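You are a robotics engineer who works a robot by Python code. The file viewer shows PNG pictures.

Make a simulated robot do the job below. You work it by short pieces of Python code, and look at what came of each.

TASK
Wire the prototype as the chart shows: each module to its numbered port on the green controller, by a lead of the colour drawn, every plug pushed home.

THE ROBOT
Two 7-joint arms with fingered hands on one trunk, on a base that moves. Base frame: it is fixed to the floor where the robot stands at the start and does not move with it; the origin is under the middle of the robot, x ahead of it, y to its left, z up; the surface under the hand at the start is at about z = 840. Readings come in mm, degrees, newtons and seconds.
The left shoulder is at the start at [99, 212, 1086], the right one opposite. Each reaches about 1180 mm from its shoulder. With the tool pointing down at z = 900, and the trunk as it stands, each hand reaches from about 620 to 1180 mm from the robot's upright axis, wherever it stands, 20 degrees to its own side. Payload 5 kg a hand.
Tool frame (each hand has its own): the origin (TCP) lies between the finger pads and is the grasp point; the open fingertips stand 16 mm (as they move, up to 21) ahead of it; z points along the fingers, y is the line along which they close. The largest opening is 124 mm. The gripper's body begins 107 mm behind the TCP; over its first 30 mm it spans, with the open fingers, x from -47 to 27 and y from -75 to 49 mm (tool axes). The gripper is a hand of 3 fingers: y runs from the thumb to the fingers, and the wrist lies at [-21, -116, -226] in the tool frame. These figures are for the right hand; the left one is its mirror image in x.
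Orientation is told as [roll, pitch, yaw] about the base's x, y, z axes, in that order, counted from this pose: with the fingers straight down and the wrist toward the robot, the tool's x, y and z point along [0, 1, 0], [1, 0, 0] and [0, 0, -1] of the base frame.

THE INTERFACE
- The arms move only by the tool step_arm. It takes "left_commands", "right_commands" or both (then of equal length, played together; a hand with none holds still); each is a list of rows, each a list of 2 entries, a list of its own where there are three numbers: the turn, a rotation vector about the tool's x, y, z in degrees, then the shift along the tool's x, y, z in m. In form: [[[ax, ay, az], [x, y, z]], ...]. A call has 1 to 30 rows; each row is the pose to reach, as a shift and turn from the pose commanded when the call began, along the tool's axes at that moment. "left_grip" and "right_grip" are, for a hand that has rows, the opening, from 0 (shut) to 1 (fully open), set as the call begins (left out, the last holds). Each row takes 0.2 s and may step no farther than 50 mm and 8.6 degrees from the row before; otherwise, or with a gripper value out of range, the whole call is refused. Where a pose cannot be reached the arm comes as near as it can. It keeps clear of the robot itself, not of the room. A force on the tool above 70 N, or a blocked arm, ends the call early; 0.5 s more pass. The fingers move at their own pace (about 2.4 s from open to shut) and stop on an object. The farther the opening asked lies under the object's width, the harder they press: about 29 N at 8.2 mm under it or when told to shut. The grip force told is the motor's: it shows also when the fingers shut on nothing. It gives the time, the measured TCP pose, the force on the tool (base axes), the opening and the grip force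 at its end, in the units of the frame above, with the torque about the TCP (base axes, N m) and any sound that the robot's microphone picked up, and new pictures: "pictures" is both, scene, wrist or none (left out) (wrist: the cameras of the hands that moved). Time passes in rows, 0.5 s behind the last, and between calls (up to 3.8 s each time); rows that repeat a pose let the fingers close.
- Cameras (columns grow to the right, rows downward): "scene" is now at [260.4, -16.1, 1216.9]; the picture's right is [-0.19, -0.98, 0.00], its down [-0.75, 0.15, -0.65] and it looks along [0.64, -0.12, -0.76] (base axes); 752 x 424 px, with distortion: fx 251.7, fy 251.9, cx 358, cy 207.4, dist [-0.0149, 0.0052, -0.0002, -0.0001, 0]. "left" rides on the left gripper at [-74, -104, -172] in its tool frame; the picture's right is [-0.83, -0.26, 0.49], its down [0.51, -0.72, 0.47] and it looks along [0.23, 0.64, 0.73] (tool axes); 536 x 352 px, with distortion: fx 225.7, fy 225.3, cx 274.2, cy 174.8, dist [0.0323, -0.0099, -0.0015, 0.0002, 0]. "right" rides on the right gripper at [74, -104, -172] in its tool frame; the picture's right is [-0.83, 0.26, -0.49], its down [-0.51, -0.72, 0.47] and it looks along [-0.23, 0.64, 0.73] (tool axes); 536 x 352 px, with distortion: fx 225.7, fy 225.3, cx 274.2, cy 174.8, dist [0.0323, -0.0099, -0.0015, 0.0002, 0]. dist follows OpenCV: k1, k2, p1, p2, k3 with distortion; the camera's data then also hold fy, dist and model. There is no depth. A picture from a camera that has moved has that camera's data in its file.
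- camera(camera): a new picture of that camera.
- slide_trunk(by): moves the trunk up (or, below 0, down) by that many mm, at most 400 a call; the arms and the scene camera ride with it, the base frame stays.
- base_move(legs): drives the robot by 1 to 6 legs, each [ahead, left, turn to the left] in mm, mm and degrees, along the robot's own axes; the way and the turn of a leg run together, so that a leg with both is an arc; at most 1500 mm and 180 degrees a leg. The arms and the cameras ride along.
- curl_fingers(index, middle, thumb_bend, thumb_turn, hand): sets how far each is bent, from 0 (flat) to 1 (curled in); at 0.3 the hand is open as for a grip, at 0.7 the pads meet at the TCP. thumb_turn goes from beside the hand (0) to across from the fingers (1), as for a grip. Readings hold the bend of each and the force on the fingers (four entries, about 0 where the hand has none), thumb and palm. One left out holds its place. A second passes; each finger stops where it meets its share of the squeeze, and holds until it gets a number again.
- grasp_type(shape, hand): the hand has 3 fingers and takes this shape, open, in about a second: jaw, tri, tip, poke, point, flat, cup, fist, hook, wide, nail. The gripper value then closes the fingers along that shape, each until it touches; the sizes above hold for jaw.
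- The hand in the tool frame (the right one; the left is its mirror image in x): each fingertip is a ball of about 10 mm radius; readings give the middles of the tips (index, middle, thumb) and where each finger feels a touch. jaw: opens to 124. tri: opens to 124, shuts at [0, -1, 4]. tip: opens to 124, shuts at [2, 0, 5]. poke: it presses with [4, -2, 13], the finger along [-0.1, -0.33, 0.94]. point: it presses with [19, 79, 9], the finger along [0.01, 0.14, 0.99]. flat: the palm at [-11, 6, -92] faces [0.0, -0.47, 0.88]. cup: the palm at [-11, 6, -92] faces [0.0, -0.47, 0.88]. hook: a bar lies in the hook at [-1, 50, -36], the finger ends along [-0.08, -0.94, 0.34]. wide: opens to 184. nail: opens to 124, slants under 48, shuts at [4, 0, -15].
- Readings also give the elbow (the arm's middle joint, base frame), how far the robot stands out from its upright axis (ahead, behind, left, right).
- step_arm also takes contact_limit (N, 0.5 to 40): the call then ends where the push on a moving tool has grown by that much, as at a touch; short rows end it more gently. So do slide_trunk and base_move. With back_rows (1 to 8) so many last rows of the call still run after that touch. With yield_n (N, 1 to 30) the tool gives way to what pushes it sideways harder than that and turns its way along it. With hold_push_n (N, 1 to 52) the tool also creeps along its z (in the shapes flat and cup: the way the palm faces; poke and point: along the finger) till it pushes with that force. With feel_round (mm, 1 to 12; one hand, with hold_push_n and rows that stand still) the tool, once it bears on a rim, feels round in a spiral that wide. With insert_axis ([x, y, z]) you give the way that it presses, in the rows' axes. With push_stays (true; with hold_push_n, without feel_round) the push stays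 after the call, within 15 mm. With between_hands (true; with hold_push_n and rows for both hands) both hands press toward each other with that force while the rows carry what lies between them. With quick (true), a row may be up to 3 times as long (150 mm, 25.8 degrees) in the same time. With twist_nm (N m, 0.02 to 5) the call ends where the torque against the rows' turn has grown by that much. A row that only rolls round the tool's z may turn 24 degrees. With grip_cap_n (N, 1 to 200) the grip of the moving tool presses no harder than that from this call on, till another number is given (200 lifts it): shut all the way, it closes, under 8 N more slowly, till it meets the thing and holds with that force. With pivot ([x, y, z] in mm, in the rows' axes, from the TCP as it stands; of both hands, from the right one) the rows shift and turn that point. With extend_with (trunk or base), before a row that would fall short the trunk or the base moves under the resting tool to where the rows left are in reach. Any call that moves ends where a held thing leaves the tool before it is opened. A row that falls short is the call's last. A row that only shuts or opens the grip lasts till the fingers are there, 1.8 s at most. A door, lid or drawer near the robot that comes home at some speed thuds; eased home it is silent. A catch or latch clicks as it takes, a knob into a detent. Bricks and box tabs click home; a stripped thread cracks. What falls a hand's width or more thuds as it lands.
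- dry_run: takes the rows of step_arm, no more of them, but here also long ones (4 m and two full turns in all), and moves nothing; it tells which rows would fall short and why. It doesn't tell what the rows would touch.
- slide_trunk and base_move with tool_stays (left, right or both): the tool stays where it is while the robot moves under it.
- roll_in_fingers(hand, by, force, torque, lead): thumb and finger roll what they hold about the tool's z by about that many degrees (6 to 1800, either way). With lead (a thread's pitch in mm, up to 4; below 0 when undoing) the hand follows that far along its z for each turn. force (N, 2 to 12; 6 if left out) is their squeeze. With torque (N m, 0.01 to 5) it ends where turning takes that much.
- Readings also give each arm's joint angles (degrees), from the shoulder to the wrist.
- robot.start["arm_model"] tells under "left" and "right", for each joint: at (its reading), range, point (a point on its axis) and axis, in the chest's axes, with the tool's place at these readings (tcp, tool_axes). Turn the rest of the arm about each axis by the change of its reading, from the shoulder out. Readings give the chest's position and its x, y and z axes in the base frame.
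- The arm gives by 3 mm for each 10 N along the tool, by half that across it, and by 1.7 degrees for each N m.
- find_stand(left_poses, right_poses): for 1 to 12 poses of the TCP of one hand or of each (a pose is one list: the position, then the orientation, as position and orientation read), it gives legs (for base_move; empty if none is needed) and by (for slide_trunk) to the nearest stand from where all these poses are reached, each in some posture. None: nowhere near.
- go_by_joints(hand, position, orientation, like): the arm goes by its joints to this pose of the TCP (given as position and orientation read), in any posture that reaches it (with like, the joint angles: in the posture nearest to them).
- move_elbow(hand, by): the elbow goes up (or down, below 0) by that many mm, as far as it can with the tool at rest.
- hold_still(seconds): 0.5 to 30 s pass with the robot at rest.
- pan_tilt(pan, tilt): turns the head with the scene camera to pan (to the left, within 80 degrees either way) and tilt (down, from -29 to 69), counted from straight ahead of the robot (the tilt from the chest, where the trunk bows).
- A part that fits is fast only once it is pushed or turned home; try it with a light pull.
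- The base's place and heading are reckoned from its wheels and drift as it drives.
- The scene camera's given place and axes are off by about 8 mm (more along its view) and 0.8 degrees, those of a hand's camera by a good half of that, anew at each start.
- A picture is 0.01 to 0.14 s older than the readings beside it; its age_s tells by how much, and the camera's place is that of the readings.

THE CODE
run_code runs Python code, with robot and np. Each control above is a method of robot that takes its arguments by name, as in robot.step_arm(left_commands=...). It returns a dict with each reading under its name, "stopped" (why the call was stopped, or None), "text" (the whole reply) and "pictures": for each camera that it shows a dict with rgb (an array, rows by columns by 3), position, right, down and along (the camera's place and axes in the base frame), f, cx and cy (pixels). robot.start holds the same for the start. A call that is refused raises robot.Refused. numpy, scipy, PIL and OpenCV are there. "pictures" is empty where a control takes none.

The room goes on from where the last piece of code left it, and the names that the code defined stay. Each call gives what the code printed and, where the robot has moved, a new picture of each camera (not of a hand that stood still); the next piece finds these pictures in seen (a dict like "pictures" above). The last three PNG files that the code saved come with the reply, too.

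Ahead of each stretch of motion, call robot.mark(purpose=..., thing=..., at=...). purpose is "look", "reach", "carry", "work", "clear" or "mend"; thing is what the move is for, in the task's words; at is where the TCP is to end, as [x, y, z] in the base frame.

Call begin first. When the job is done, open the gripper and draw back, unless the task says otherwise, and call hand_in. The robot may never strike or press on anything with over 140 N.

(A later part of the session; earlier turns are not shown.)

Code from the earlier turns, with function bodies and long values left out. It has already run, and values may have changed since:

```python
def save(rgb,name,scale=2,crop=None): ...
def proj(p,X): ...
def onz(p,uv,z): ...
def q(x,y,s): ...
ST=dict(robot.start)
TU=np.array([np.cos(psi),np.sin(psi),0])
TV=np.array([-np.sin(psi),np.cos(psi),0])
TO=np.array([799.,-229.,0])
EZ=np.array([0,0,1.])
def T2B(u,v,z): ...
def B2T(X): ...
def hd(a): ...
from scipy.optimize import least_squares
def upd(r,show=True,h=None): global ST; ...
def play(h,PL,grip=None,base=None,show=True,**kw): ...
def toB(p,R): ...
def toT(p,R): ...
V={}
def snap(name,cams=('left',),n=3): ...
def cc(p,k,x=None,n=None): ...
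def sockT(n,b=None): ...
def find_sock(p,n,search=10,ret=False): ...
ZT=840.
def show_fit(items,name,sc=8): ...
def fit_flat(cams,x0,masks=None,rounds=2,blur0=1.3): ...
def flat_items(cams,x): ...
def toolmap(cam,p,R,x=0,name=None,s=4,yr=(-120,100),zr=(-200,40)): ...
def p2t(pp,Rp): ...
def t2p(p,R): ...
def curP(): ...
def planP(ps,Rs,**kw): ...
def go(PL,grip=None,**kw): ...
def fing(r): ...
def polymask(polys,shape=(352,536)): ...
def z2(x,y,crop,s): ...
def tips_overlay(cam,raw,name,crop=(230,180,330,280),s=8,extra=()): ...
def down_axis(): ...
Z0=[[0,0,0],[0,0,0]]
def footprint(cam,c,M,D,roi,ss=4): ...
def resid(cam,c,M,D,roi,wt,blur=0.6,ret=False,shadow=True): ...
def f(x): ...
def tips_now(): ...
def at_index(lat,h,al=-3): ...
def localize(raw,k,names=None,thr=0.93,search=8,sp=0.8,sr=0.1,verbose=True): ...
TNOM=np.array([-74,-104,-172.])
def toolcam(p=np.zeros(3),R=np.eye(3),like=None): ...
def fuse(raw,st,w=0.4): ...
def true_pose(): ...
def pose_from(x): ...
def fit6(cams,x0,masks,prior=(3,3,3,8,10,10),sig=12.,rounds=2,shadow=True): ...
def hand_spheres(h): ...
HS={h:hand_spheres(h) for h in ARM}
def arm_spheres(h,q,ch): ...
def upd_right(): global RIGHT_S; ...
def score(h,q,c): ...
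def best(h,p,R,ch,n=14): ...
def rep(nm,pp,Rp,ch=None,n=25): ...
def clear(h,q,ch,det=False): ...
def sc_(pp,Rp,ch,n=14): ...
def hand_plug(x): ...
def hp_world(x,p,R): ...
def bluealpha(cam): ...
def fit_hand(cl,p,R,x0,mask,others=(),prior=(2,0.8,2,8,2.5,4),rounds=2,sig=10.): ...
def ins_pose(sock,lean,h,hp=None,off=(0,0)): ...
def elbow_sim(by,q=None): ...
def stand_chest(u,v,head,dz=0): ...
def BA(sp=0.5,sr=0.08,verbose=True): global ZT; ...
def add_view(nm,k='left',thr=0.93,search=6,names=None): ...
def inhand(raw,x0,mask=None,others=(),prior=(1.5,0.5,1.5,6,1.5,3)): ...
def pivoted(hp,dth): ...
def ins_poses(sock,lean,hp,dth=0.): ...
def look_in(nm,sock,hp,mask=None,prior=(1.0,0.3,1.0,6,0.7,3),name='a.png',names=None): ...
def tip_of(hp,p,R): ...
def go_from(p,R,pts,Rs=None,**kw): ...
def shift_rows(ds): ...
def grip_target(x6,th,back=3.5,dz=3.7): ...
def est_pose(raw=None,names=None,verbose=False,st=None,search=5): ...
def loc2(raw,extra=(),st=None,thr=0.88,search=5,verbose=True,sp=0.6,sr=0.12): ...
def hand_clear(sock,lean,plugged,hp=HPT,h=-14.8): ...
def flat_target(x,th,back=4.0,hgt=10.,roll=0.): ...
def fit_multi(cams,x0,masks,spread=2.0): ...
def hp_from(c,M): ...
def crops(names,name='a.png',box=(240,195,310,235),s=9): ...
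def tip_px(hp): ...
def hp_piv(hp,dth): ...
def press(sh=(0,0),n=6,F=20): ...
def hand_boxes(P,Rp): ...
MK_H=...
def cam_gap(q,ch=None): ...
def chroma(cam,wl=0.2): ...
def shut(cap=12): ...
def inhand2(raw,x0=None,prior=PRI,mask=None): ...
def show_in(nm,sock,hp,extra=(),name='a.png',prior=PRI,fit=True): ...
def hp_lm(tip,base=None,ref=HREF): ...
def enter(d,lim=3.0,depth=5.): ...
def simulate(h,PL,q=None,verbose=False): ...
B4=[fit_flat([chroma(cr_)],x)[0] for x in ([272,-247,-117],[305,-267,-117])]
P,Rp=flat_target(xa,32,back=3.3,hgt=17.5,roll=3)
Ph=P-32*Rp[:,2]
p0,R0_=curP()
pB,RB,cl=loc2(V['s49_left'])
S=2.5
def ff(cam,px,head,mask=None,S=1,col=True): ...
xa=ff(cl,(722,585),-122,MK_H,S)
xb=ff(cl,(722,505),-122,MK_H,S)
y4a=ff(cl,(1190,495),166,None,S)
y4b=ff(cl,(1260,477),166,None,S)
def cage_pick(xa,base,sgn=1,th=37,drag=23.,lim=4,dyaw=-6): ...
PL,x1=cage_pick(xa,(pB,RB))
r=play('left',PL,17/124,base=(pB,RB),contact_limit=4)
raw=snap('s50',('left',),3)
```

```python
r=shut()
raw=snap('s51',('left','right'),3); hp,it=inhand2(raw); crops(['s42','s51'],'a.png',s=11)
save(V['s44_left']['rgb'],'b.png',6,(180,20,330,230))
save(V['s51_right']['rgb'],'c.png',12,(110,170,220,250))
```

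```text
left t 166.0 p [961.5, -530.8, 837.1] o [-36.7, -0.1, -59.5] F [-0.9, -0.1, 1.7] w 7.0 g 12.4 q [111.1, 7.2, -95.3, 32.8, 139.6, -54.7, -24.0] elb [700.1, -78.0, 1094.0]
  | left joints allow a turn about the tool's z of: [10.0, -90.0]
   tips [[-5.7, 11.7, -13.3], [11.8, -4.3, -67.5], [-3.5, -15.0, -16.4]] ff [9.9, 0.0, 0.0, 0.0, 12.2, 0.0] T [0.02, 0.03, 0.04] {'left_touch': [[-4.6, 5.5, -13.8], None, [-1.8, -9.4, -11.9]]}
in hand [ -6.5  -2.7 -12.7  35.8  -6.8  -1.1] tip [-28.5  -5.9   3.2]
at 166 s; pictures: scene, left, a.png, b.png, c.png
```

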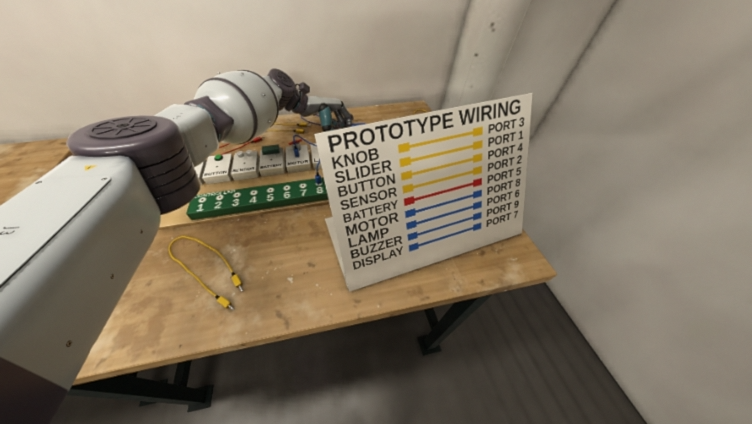

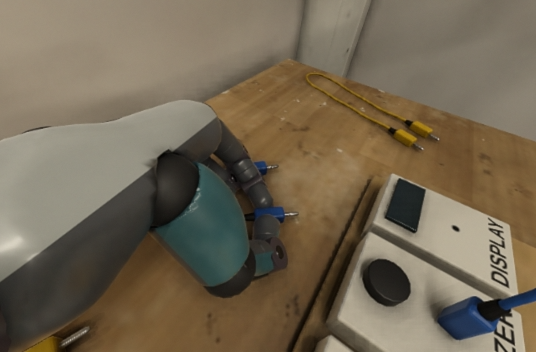

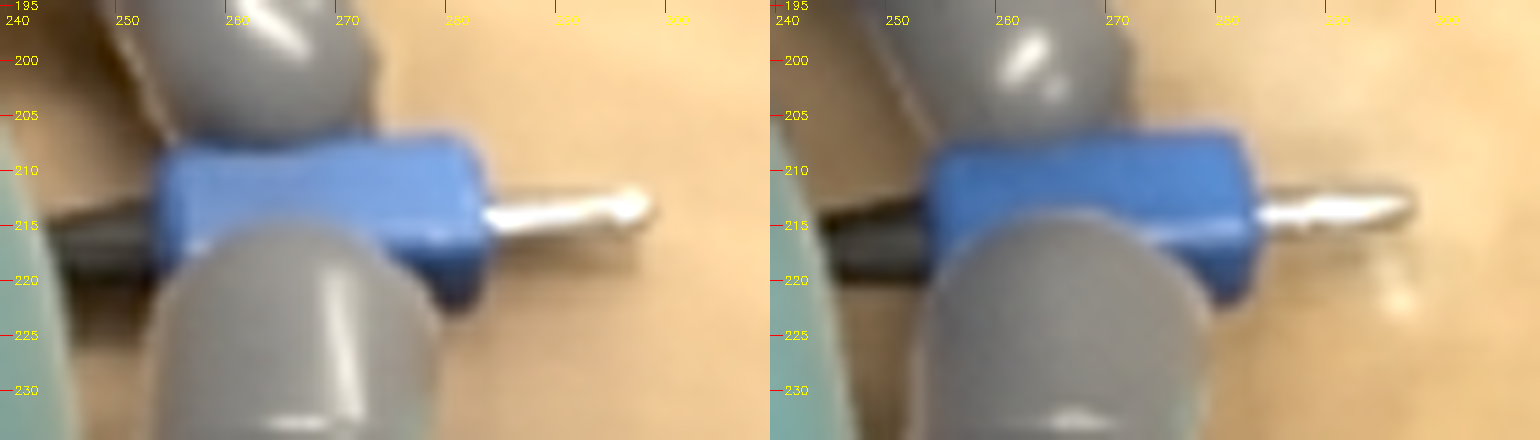

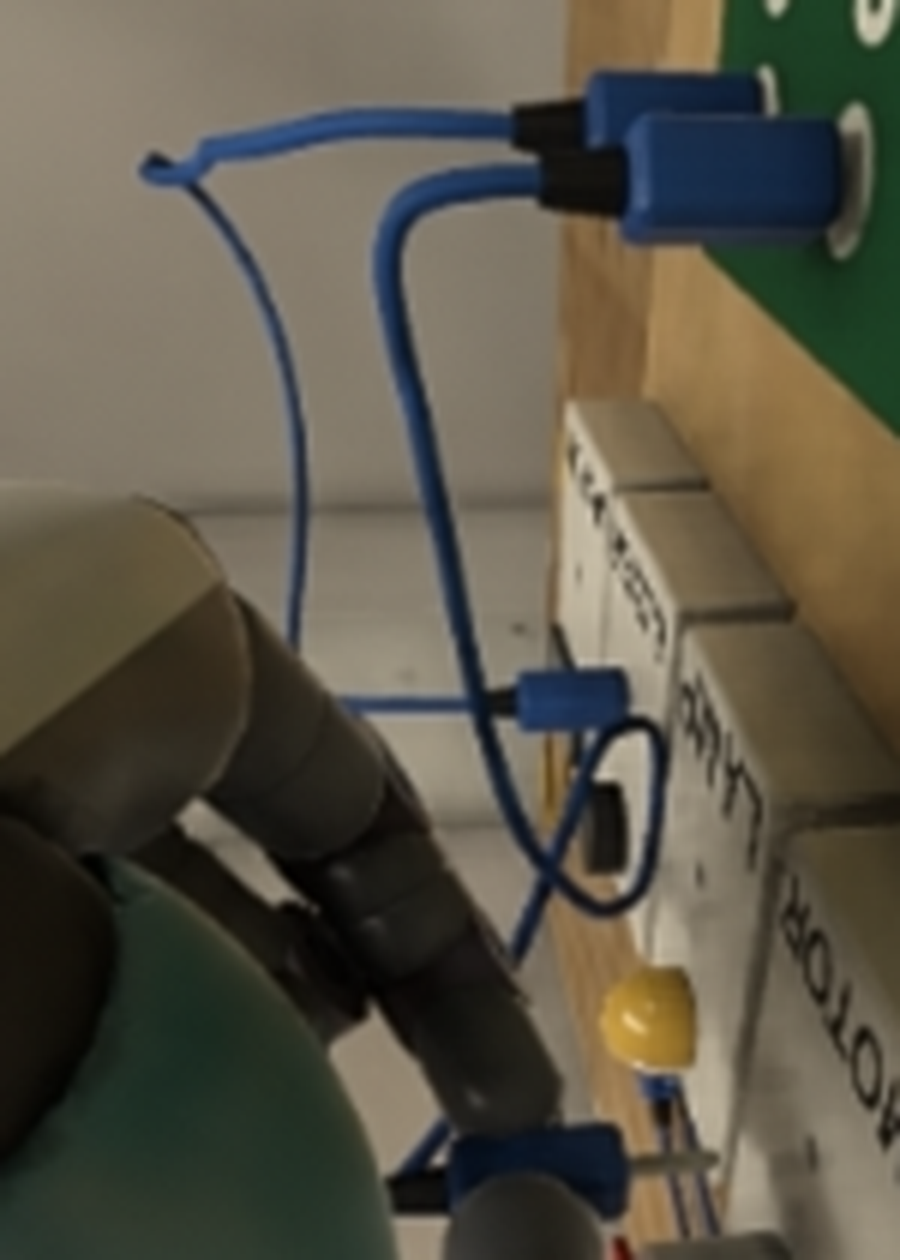

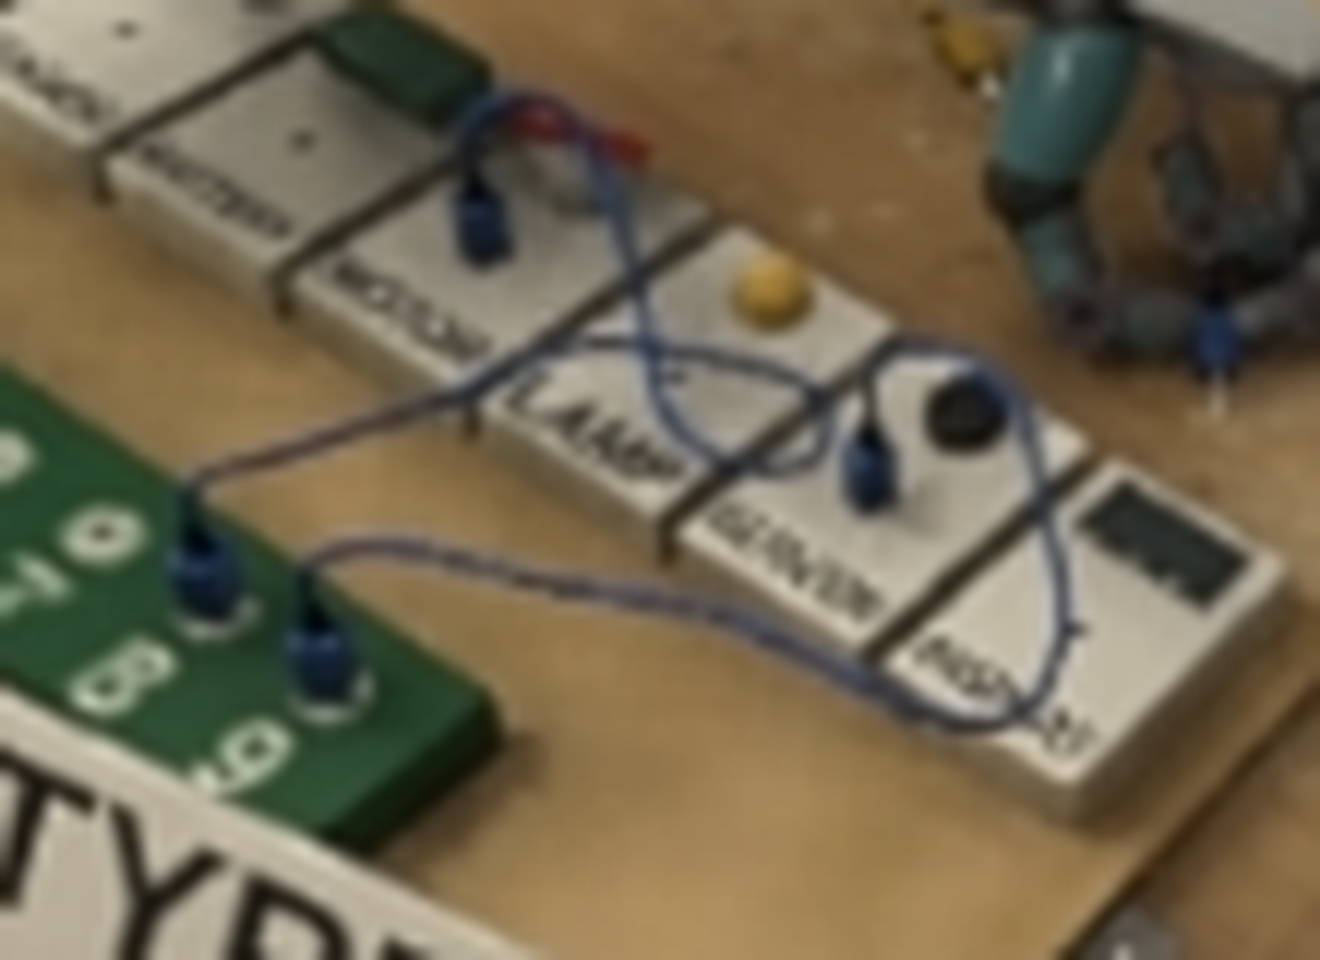

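```python
def resample(P,n):
    P=np.array(P,float); s=np.r_[0,np.cumsum(np.linalg.norm(np.diff(P,axis=0),axis=1))]; t=np.linspace(0,s[-1],n); return np.stack([np.interp(t,s,P[:,i]) for i in range(P.shape[1])],1)
def pdist(U,C):
    A=C[:-1]; D=C[1:]-A; t=np.clip(((U[:,None]-A)*D).sum(2)/((D*D).sum(1)+1e-9),0,1); return np.linalg.norm(U[:,None]-A-t[...,None]*D,axis=2).min(1)
def TB(X): return TO+np.outer(X[:,0],TU)+np.outer(X[:,1],TV)+np.outer(X[:,2],EZ)
def fit_cord(X0,views,a=None,b=None,n=30):
    X0=resample(X0,n); views=[(c,resample(t,30)) for c,t in views]
    def f(x):
        X=x.reshape(-1,3); d=np.diff(X,axis=0); L=np.linalg.norm(d,axis=1); r=[(L-L.mean())/0.7,np.diff(X,2,axis=0).ravel()/3.0,(X-X0).ravel()/60]
        if a is not None: r+=[(X[0]-sockT(a)-[0,0,35])/0.3,d[0][:2]/2]
        if b is not None: r+=[(X[-1]-sockT(b)-[0,0,35])/0.3,d[-1][:2]/2]
        XB=TB(X)
        for c,U in views: r.append(pdist(U,proj(c,XB))/0.6)
        return np.concatenate(r)
    s=least_squares(f,X0.ravel(),max_nfev=60); X=s.x.reshape(-1,3); print('len',np.linalg.norm(np.diff(X,axis=0),axis=1).sum().round(),'res',[pdist(U,proj(c,TB(X))).max().round(1) for c,U in views]); return X
cR=localize(V['s51_right'],'right',thr=0.85,verbose=False); c44=loc2(V['s44_left'],st=V['s44_st'],verbose=False)[2]
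tr=[(310,590),(320,560),(380,545),(460,558),(560,585),(700,610),(830,670),(920,712),(980,728),(1035,700),(1065,630),(1055,540),(1025,420),(985,365),(925,343),(880,365),(868,410)]
trR=[z2(x,y,(110,170),12) for x,y in tr]
tl=[[(512,125),(380,120),(300,135),(205,152),(175,175),(148,168)],[(160,160),(215,210),(270,310),(298,430),(300,560),(292,645)],[(345,703),(470,703)]]
hs_=[35,55,75,85,92,98,100,105,110,112,100,90,85,85,78,58,36]
X0=np.array([B2T(onz(cR,u_,879+h_)[0]) for u_,h_ in zip(trR,hs_)])
CORD={}
CORD['B1']=fit_cord(X0,[(cR,trR)]+[(c44,[z2(x,y,(180,20),6) for x,y in t]) for t in tl],'p9','m8')
print((CORD['B1']-[0,0,879]).round().astype(int).tolist())
```

```text
len 394.0 res [np.float64(0.8), np.float64(0.5), np.float64(0.5), np.float64(0.2)]
[[0, -160, 35], [0, -163, 48], [2, -169, 60], [5, -179, 69], [8, -191, 75], [10, -203, 80], [13, -216, 83], [16, -229, 86], [17, -242, 90], [20, -255, 95], [23, -268, 97], [25, -281, 97], [28, -294, 96], [29, -308, 94], [34, -321, 94], [42, -330, 89], [54, -332, 83], [65, -329, 78], [77, -321, 75], [87, -312, 73], [96, -302, 73], [105, -292, 74], [113, -281, 75], [120, -269, 76], [125, -257, 77], [126, -243, 76], [125, -231, 71], [122, -222, 61], [120, -217, 49], [120, -216, 35]]
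at 166 s; pictures: none, as the robot has not moved
```

```python
HP=hp_lm(np.array([298.6,213.0]),213.8)
def cord_gap(P,Rp,names=None):
    p,R=p2t(P,Rp); X=p+HS['left'][:,:3]@R.T; r=HS['left'][:,3]; o={}
    for k in names or CORD:
        D=np.linalg.norm(X[:,None]-CORD[k][None],axis=2)-r[:,None]; i,j=np.unravel_index(D.argmin(),D.shape); o[k]=(int(D.min()),int(i),int(j))
    return o
p0,R0_=curP()
for LEAN in (176,182,190):
    pH,RH=t2p(*ins_pose('m9',LEAN,18,HP))
    PL=planP([p0,p0+[0,0,60],np.array([215,-300,1000.]),np.array([165,-308,975.]),pH+[35,-10,5],pH],[R0_,R0_,RH,RH],ts=[0,0.1,0.6,1],step=26)
    qq=simulate('left',PL); simulate('left',[toB(*ins_pose('m9',LEAN,h,HP)) for h in (10,0,-15)],qq)
    print(cord_gap(pH,RH),cord_gap(pH-[0,0,33],RH), 'cam',(p2t(pH,RH)[0]+p2t(pH,RH)[1]@TNOM).round())
```

```text
lm [-0.4  0.7  1.6] [ -6.   -2.5 -12.6  36.6  -6.9  -3. ]
n 20 q_end [ 118.   26. -101.   99.   28.  -24.    4.] elbowT [-167.  267. 1153.] err 0.0002 margin 21 cam 99 jump 22 {'chart': 55, 'table': 58, 'wall': 115, 'boxes': 30, 'feat': 35, 'plugs': 16}
n 3 q_end [ 115.   26. -100.   98.   24.  -23.    4.] elbowT [-169.  265. 1124.] err 0.0002 margin 46 cam 99 jump 2 {'chart': 58, 'table': 58, 'boxes': 4, 'feat': 18, 'plugs': 9}
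{'B1': (-4, 8, 17)} {'B1': (-11, 12, 7)} cam [ -34. -162.  952.]
n 20 q_end [ 122.   24. -105.  100.   19.  -30.   19.] elbowT [-161.  253. 1175.] err 0.0003 margin 17 cam 99 jump 29 {'chart': 39, 'table': 58, 'wall': 115, 'boxes': 29, 'feat': 35, 'plugs': 16}
n 3 q_end [ 118.   24. -105.   99.   15.  -30.   19.] elbowT [-162.  251. 1147.] err 0.0002 margin 42 cam 99 jump 2 {'chart': 42, 'table': 58, 'boxes': 4, 'feat': 19, 'plugs': 13}
{'B1': (-5, 11, 10)} {'B1': (-18, 12, 7)} cam [ -47. -179.  952.]
n 19 q_end [ 129.   19. -115.  101.   13.  -38.   37.] elbowT [-153.  218. 1229.] err 0.0003 margin 12 cam 99 jump 27 {'chart': 16, 'table': 58, 'wall': 115, 'boxes': 30, 'feat': 34, 'plugs': 18}
n 3 q_end [ 126.   19. -115.  100.    9.  -38.   38.] elbowT [-150.  217. 1202.] err 0.0002 margin 32 cam 99 jump 2 {'chart': 16, 'table': 58, 'boxes': 4, 'feat': 17, 'plugs': 15}
{'B1': (-7, 11, 11)} {'B1': (-26, 12, 8)} cam [ -60. -204.  952.]
at 166 s; pictures: none, as the robot has not moved
```

```python
LEAN=180
pH,RH=t2p(*ins_pose('m9',LEAN,16,HP))
PL=planP([p0,p0+[0,0,60],np.array([215,-300,1000.]),np.array([168,-308,975.]),pH+[35,-10,5],pH],[R0_,R0_,RH,RH],ts=[0,0.1,0.6,1],step=26)
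qq=simulate('left',PL)
robot.mark(purpose='carry',thing='blue plug to the DISPLAY socket',at=PL[-1][0].tolist())
r=go(PL); fing(r)
hp,p,R=show_in('s52','m9',HP)
snap('s52',('right',),2); save(V['s52_right']['rgb'],'b.png',6,(70,130,310,280))
```

```text
n 20 q_end [ 119.   25. -102.  100.   22.  -29.   11.] elbowT [-164.  260. 1155.] err 0.0003 margin 21 cam 99 jump 27 {'chart': 45, 'table': 58, 'wall': 115, 'boxes': 29, 'feat': 33, 'plugs': 15}
left t 170.5 p [839.7, -549.0, 919.6] o [53.0, -7.2, -110.8] F [-0.6, -0.1, -0.2] w 6.8 g 5.4 q [117.1, 25.2, -100.2, 99.6, 24.0, -28.3, 8.5] elb [720.1, 71.3, 1144.5]
  | left joints allow a turn about the tool's z of: [40.0, -220.0]
   tips [[-5.9, 12.8, -14.2], [12.7, -4.2, -69.2], [-3.1, -15.2, -17.4]] ff [4.6, 0.0, 0.1, 0.0, 4.7, 0.0] T [0.03, -0.02, 0.0] {'left_touch': [[-4.9, 4.6, -15.3], None, [-4.1, -7.0, -16.1]]}
in hand [ -5.3  -2.5 -12.   37.1  -6.5   1.7] tip [-27.   -5.6   4.4]
no sockets
tip rel [ 3.2 -0.8 16.4] axis [ 0.001 -0.013 -1.   ] hole (array([316.5, 209.4]), 0.69, array([-0.4, -1.6]))
at 171 s; pictures: scene, left, a.png, b.png
```

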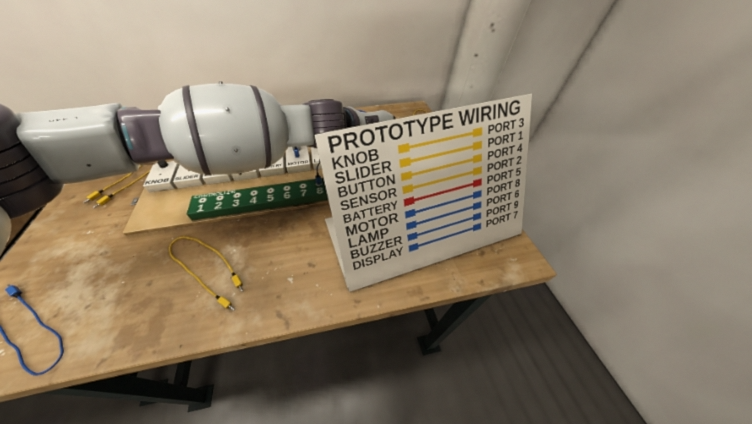

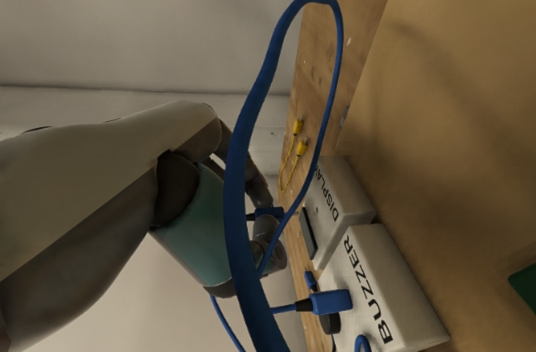

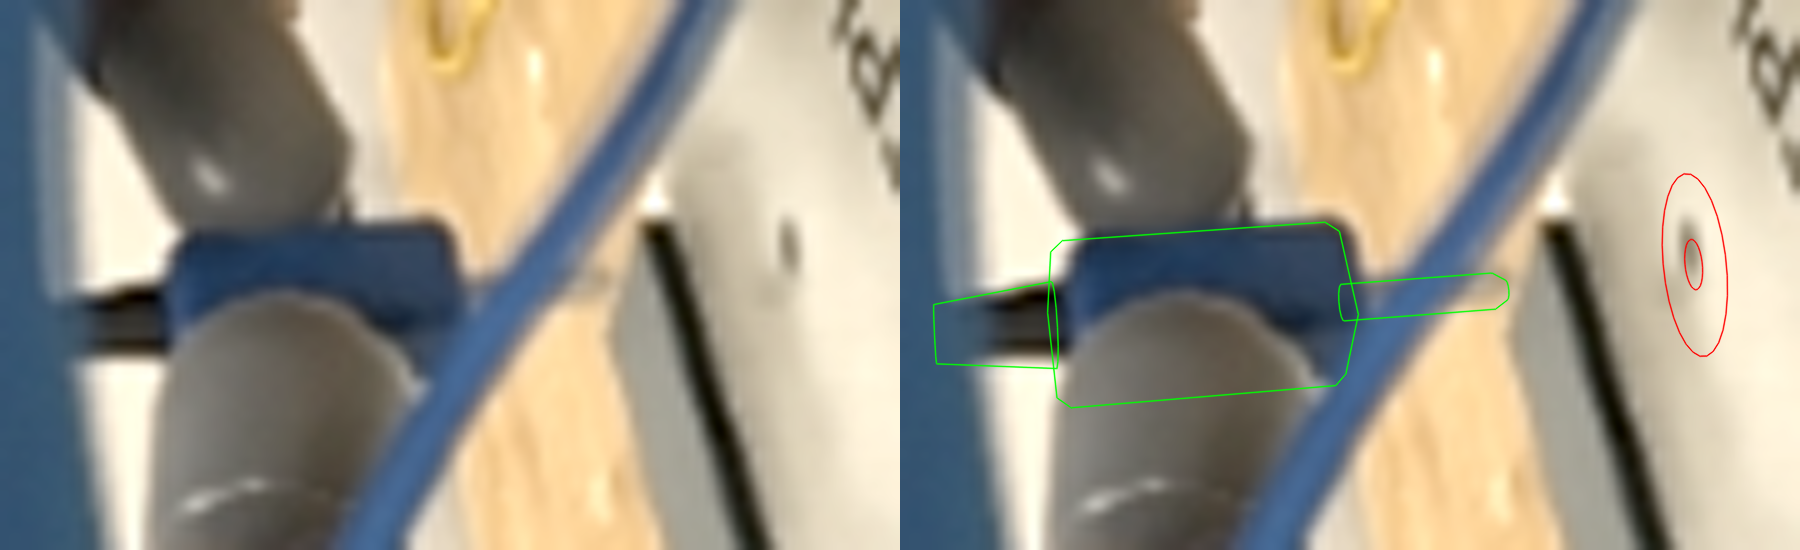

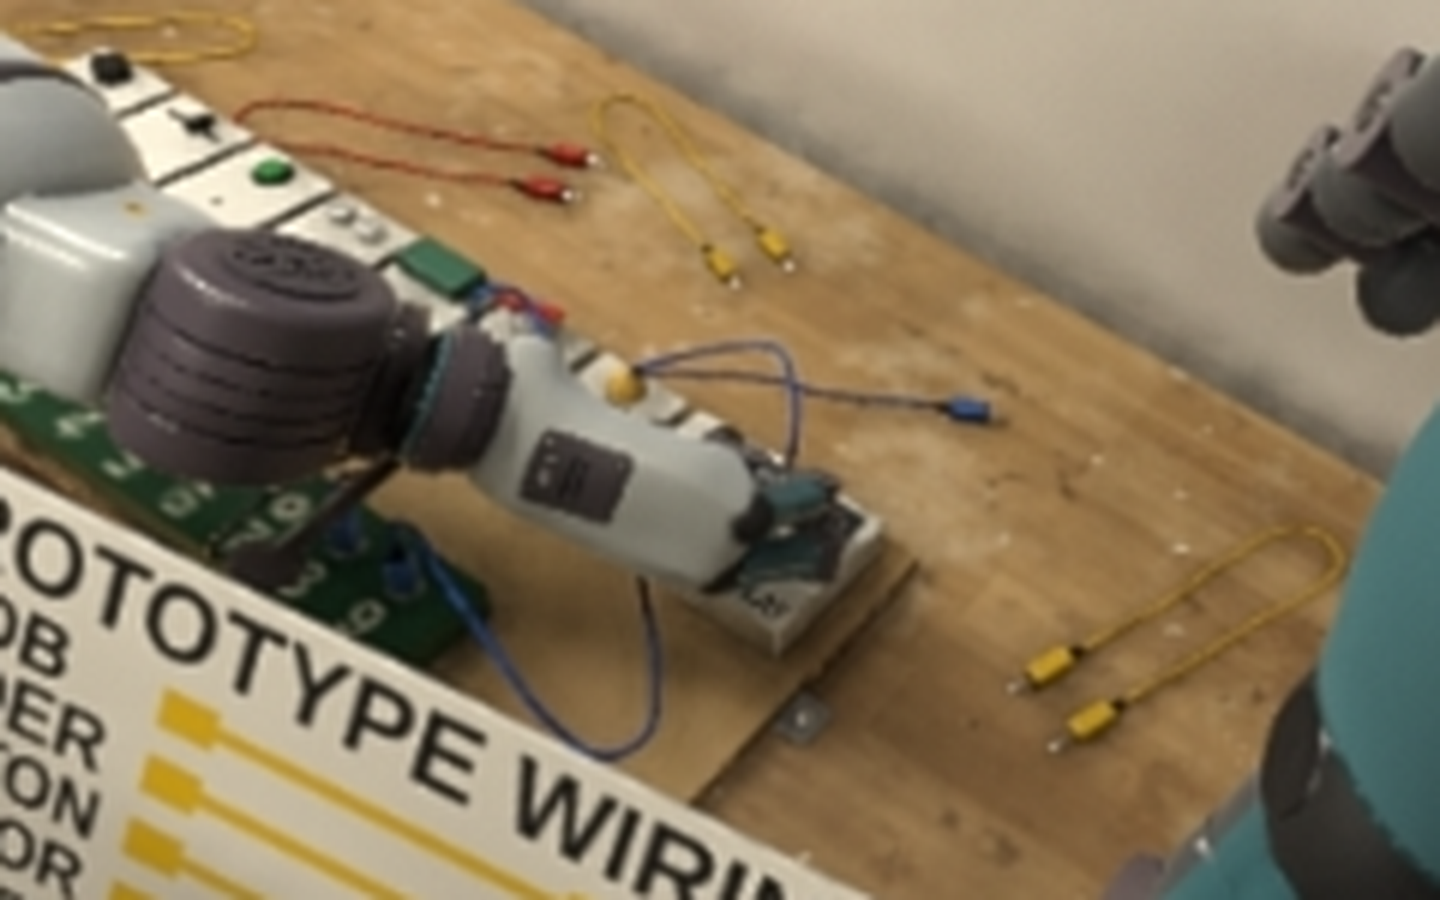

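```python
raw=snap('s52',('left',),4); crops(['s51','s52'],'b.png',box=(245,200,325,230),s=11)
c0=cc(fuse(raw,ST),'left'); f=find_sock(c0,'m9',4); print(f)
pB,RB,cl=loc2(raw,[('m9',f[0])]); p,R=toT(pB,RB)
d=tip_of(HP,p,R)-sockT('m9'); print(d.round(1),hp_world(HP,p,R)[1][:,0].round(3))
```

```text
(array([316.59040921, 209.51863519]), np.float32(0.68893534), array([-0.53941479, -1.20925283]))
n [ 0.1   0.72 -0.12 -0.1   0.02  0.01] {'m9': [-0.0, -0.2]}
[ 2.6  0.2 16.1] [-0.008 -0.005 -1.   ]
at 171 s; pictures: b.png
```

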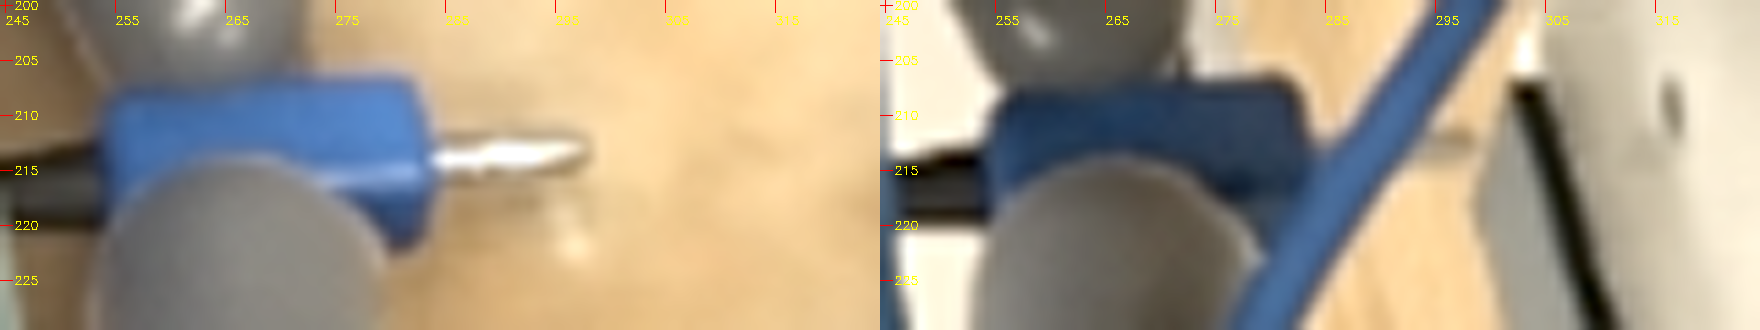

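```python
HP=hp_piv(HP,-1); d=tip_of(HP,p,R)-sockT('m9'); print(d.round(1))
robot.mark(purpose='work',thing='blue plug into the DISPLAY socket',at=T2B(*(p-d+[0,0,-15])).tolist())
r=enter(d)
hp,p,R=show_in('s53','m9',HP,fit=False)
```

```text
[ 2.1  0.2 16.1]
left t 172.8 p [836.1, -549.5, 903.3] o [53.0, -7.2, -110.9] F [0.6, 0.8, 0.7] w 6.9 g 7.2 q [115.6, 25.1, -100.3, 99.4, 21.7, -28.3, 9.6] elb [721.6, 69.0, 1135.1]
STOPPED: stopped in row 4 (left hand): the force on the tool changed by as much as was asked; the commanded pose now lies on the row's line, as far along as the tool got
  | left joints allow a turn about the tool's z of: [40.0, -220.0] | stopped in row 4 (left hand): the force on the tool changed by as much as was asked; the commanded pose now lies on the row's line, as far along as the tool got
   tips [[-6.5, 12.1, -13.1], [12.1, -3.1, -71.5], [-3.1, -15.2, -17.4]] ff [5.7, 0.1, 0.0, 0.0, 5.8, 0.1] T [0.01, 0.01, -0.03] {'left_touch': [[-4.5, 4.8, -14.0], None, [-3.4, -6.3, -16.2]]}
no sockets
tip rel [-1.6 -1.4 -0.9] axis [-0.025 -0.005 -1.   ] hole (array([297.3, 213. ]), 0.53, array([-0.4, -2. ]))
at 173 s; pictures: scene, left, a.png
```

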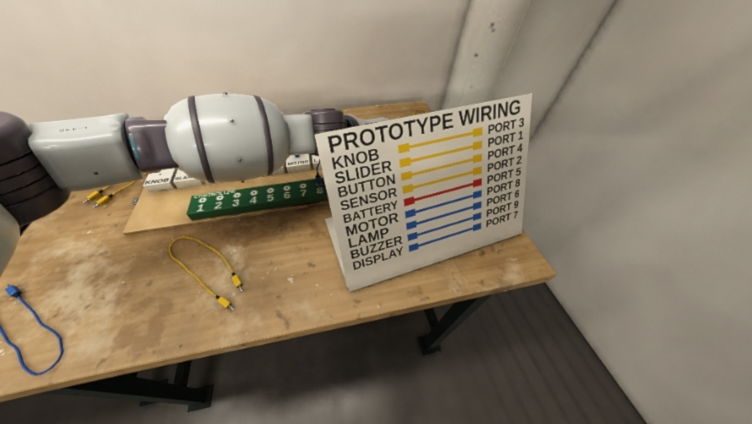

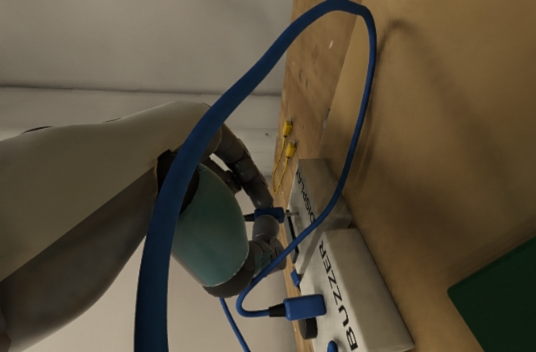

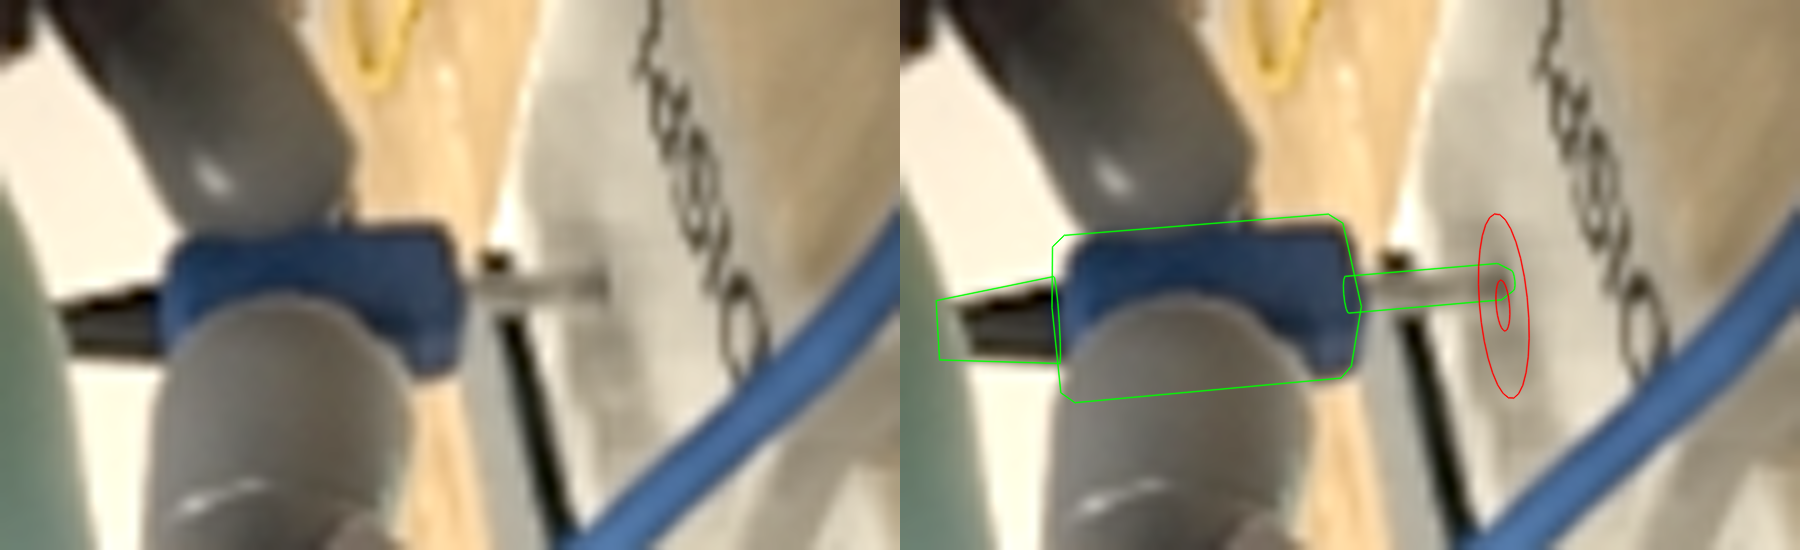

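```python
r=robot.step_arm(left_commands=shift_rows([[0.9,0,-0.5],[0.9,0,-2.5],[0.9,0,-4.5]]),contact_limit=4); upd(r,True,'left'); fing(r)
hp,p,R=show_in('s54','m9',HP,fit=False)
```

```text
left t 174.6 p [837.4, -548.1, 900.7] o [53.0, -7.3, -111.0] F [-1.5, -0.2, 3.2] w 6.8 g 11.1 q [115.2, 25.1, -100.2, 99.3, 21.4, -28.1, 9.5] elb [721.3, 68.4, 1129.2]
  | left joints allow a turn about the tool's z of: [40.0, -220.0]
   tips [[-6.5, 12.1, -13.1], [12.1, -3.1, -71.5], [-2.1, -14.7, -16.9]] ff [7.2, 0.1, 0.0, 0.0, 6.8, 0.0] T [0.06, 0.04, 0.01] {'left_touch': [[-3.9, 4.8, -12.2], None, [-3.0, -7.1, -16.2]]}
no sockets
tip rel [-1.8  0.2 -4.5] axis [-0.026 -0.007 -1.   ] hole (array([293.2, 212.8]), 0.5, array([-0.2, -1.1]))
at 175 s; pictures: scene, left, a.png
```

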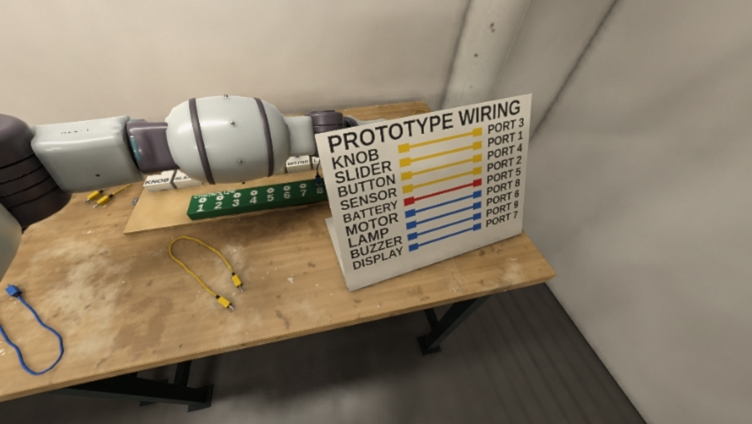

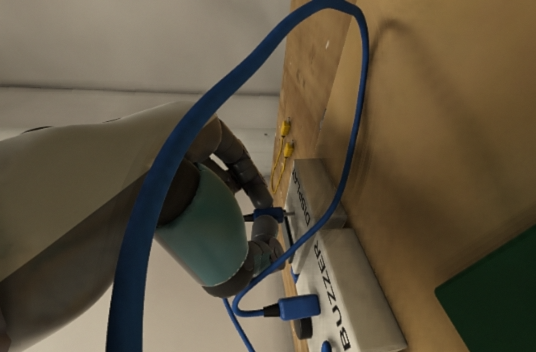

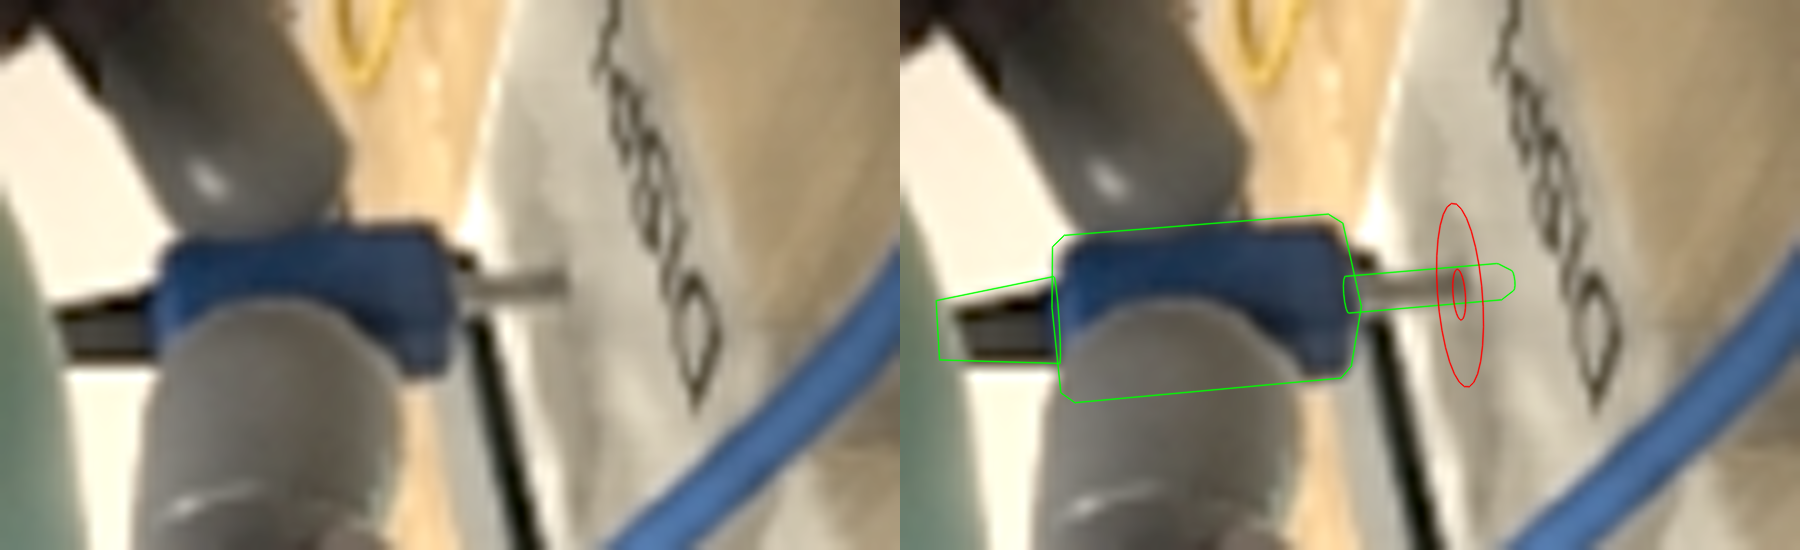

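```python
r=press((0.3,0),n=8,F=21)
hp,p,R=show_in('s55','m9',HP,fit=False)
snap('s55',('right',),3); save(V['s55_right']['rgb'],'b.png',6,(70,130,310,280))
```

```text
left t 176.5 p [835.6, -547.5, 889.6] o [53.2, -7.3, -111.1] F [-2.8, 2.9, 17.0] w 5.5 g 28.7 q [113.7, 25.1, -99.7, 98.8, 20.1, -27.9, 9.4] elb [719.8, 68.5, 1117.8]
  | left joints allow a turn about the tool's z of: [40.0, -220.0]
   tips [[-6.5, 12.1, -13.1], [11.7, -2.2, -71.1], [1.9, -14.2, -18.0]] ff [26.9, 0.0, 0.2, 0.0, 29.7, 0.0] T [0.07, 0.14, -0.05] {'left_touch': [[-2.1, 5.1, -9.8], None, [-1.4, -5.9, -12.1]]}
no sockets
tip rel [ -3.2  -0.9 -13.9] axis [-0.023 -0.008 -1.   ] hole (array([284.1, 220.3]), 0.42, array([1.2, 3.7]))
at 177 s; pictures: scene, left, a.png, b.png
```

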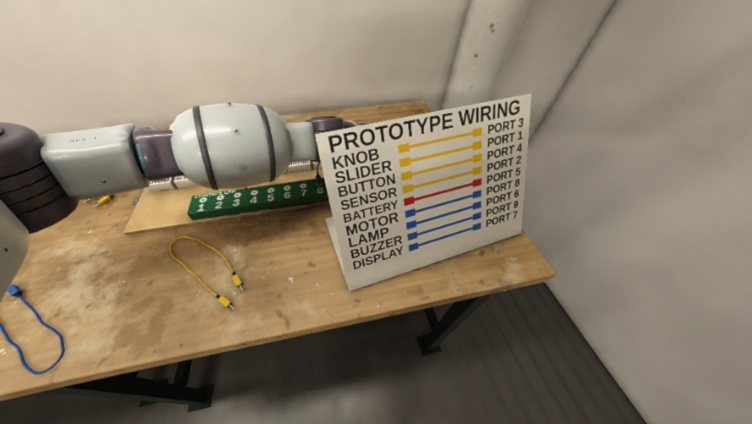

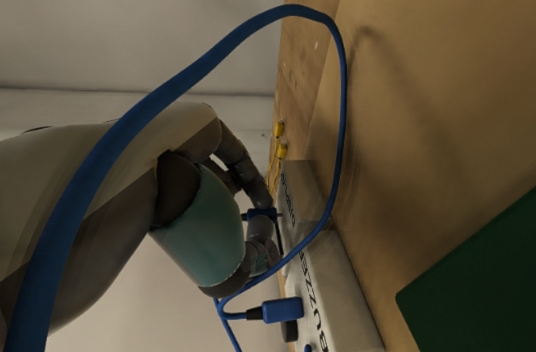

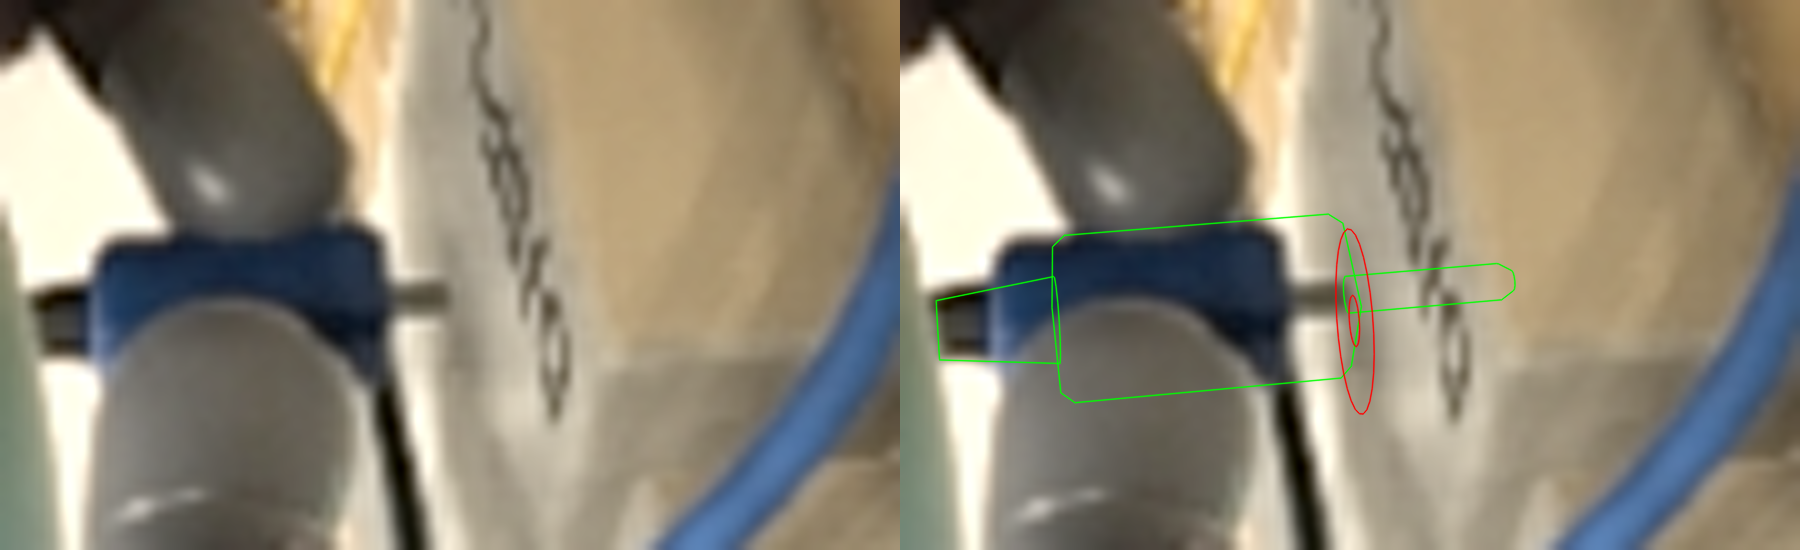

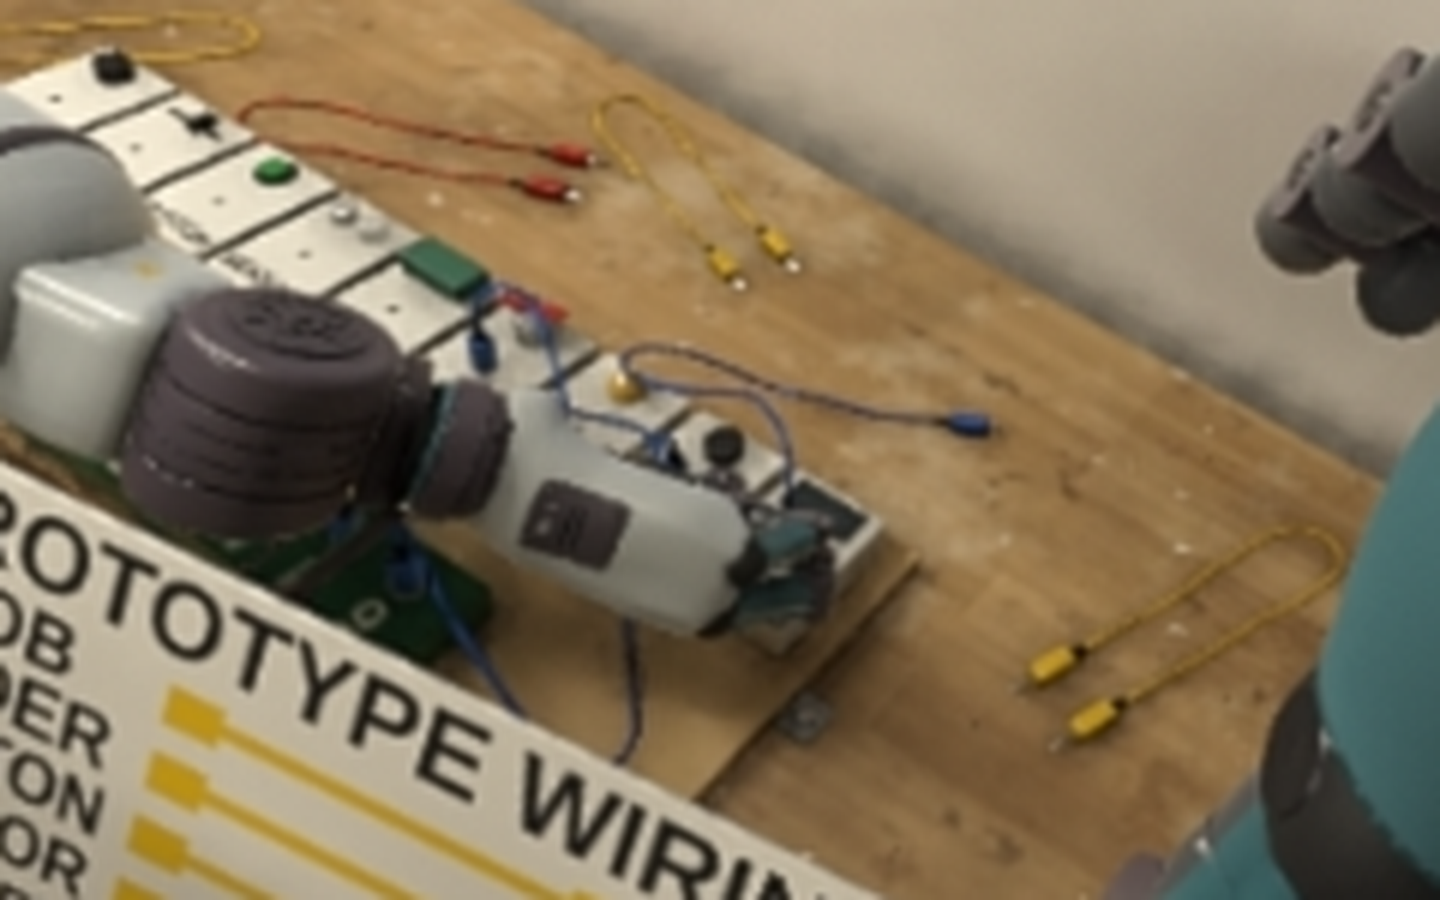

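```python
r=robot.step_arm(left_commands=shift_rows([[-1.5,0.8,0]]*4),hold_push_n=25,insert_axis=down_axis()); upd(r,True,'left'); fing(r)
hp,p,R=show_in('s56','m9',HP,fit=False)
```

```text
left t 177.8 p [833.6, -545.3, 883.1] o [53.3, -7.4, -111.1] F [-0.3, 1.9, 21.3] w 6.0 g 29.4 q [112.7, 25.2, -99.3, 98.8, 19.2, -27.8, 9.4] elb [719.7, 70.6, 1111.5]
  | left joints allow a turn about the tool's z of: [40.0, -220.0] | heard: snap
   tips [[-6.5, 12.1, -13.1], [11.7, -2.2, -71.1], [1.6, -12.8, -17.5]] ff [28.1, 0.0, 0.0, 0.1, 30.7, 0.0] T [0.06, 0.19, 0.01] {'left_touch': [[-2.1, 4.7, -10.4], None, [1.3, -6.6, -12.1]]}
no sockets
tip rel [ -3.   -1.4 -20.1] axis [-0.022 -0.012 -1.   ] hole (array([274.7, 214.4]), 0.31, array([-1.4, -2.9]))
at 178 s; pictures: scene, left, a.png
```

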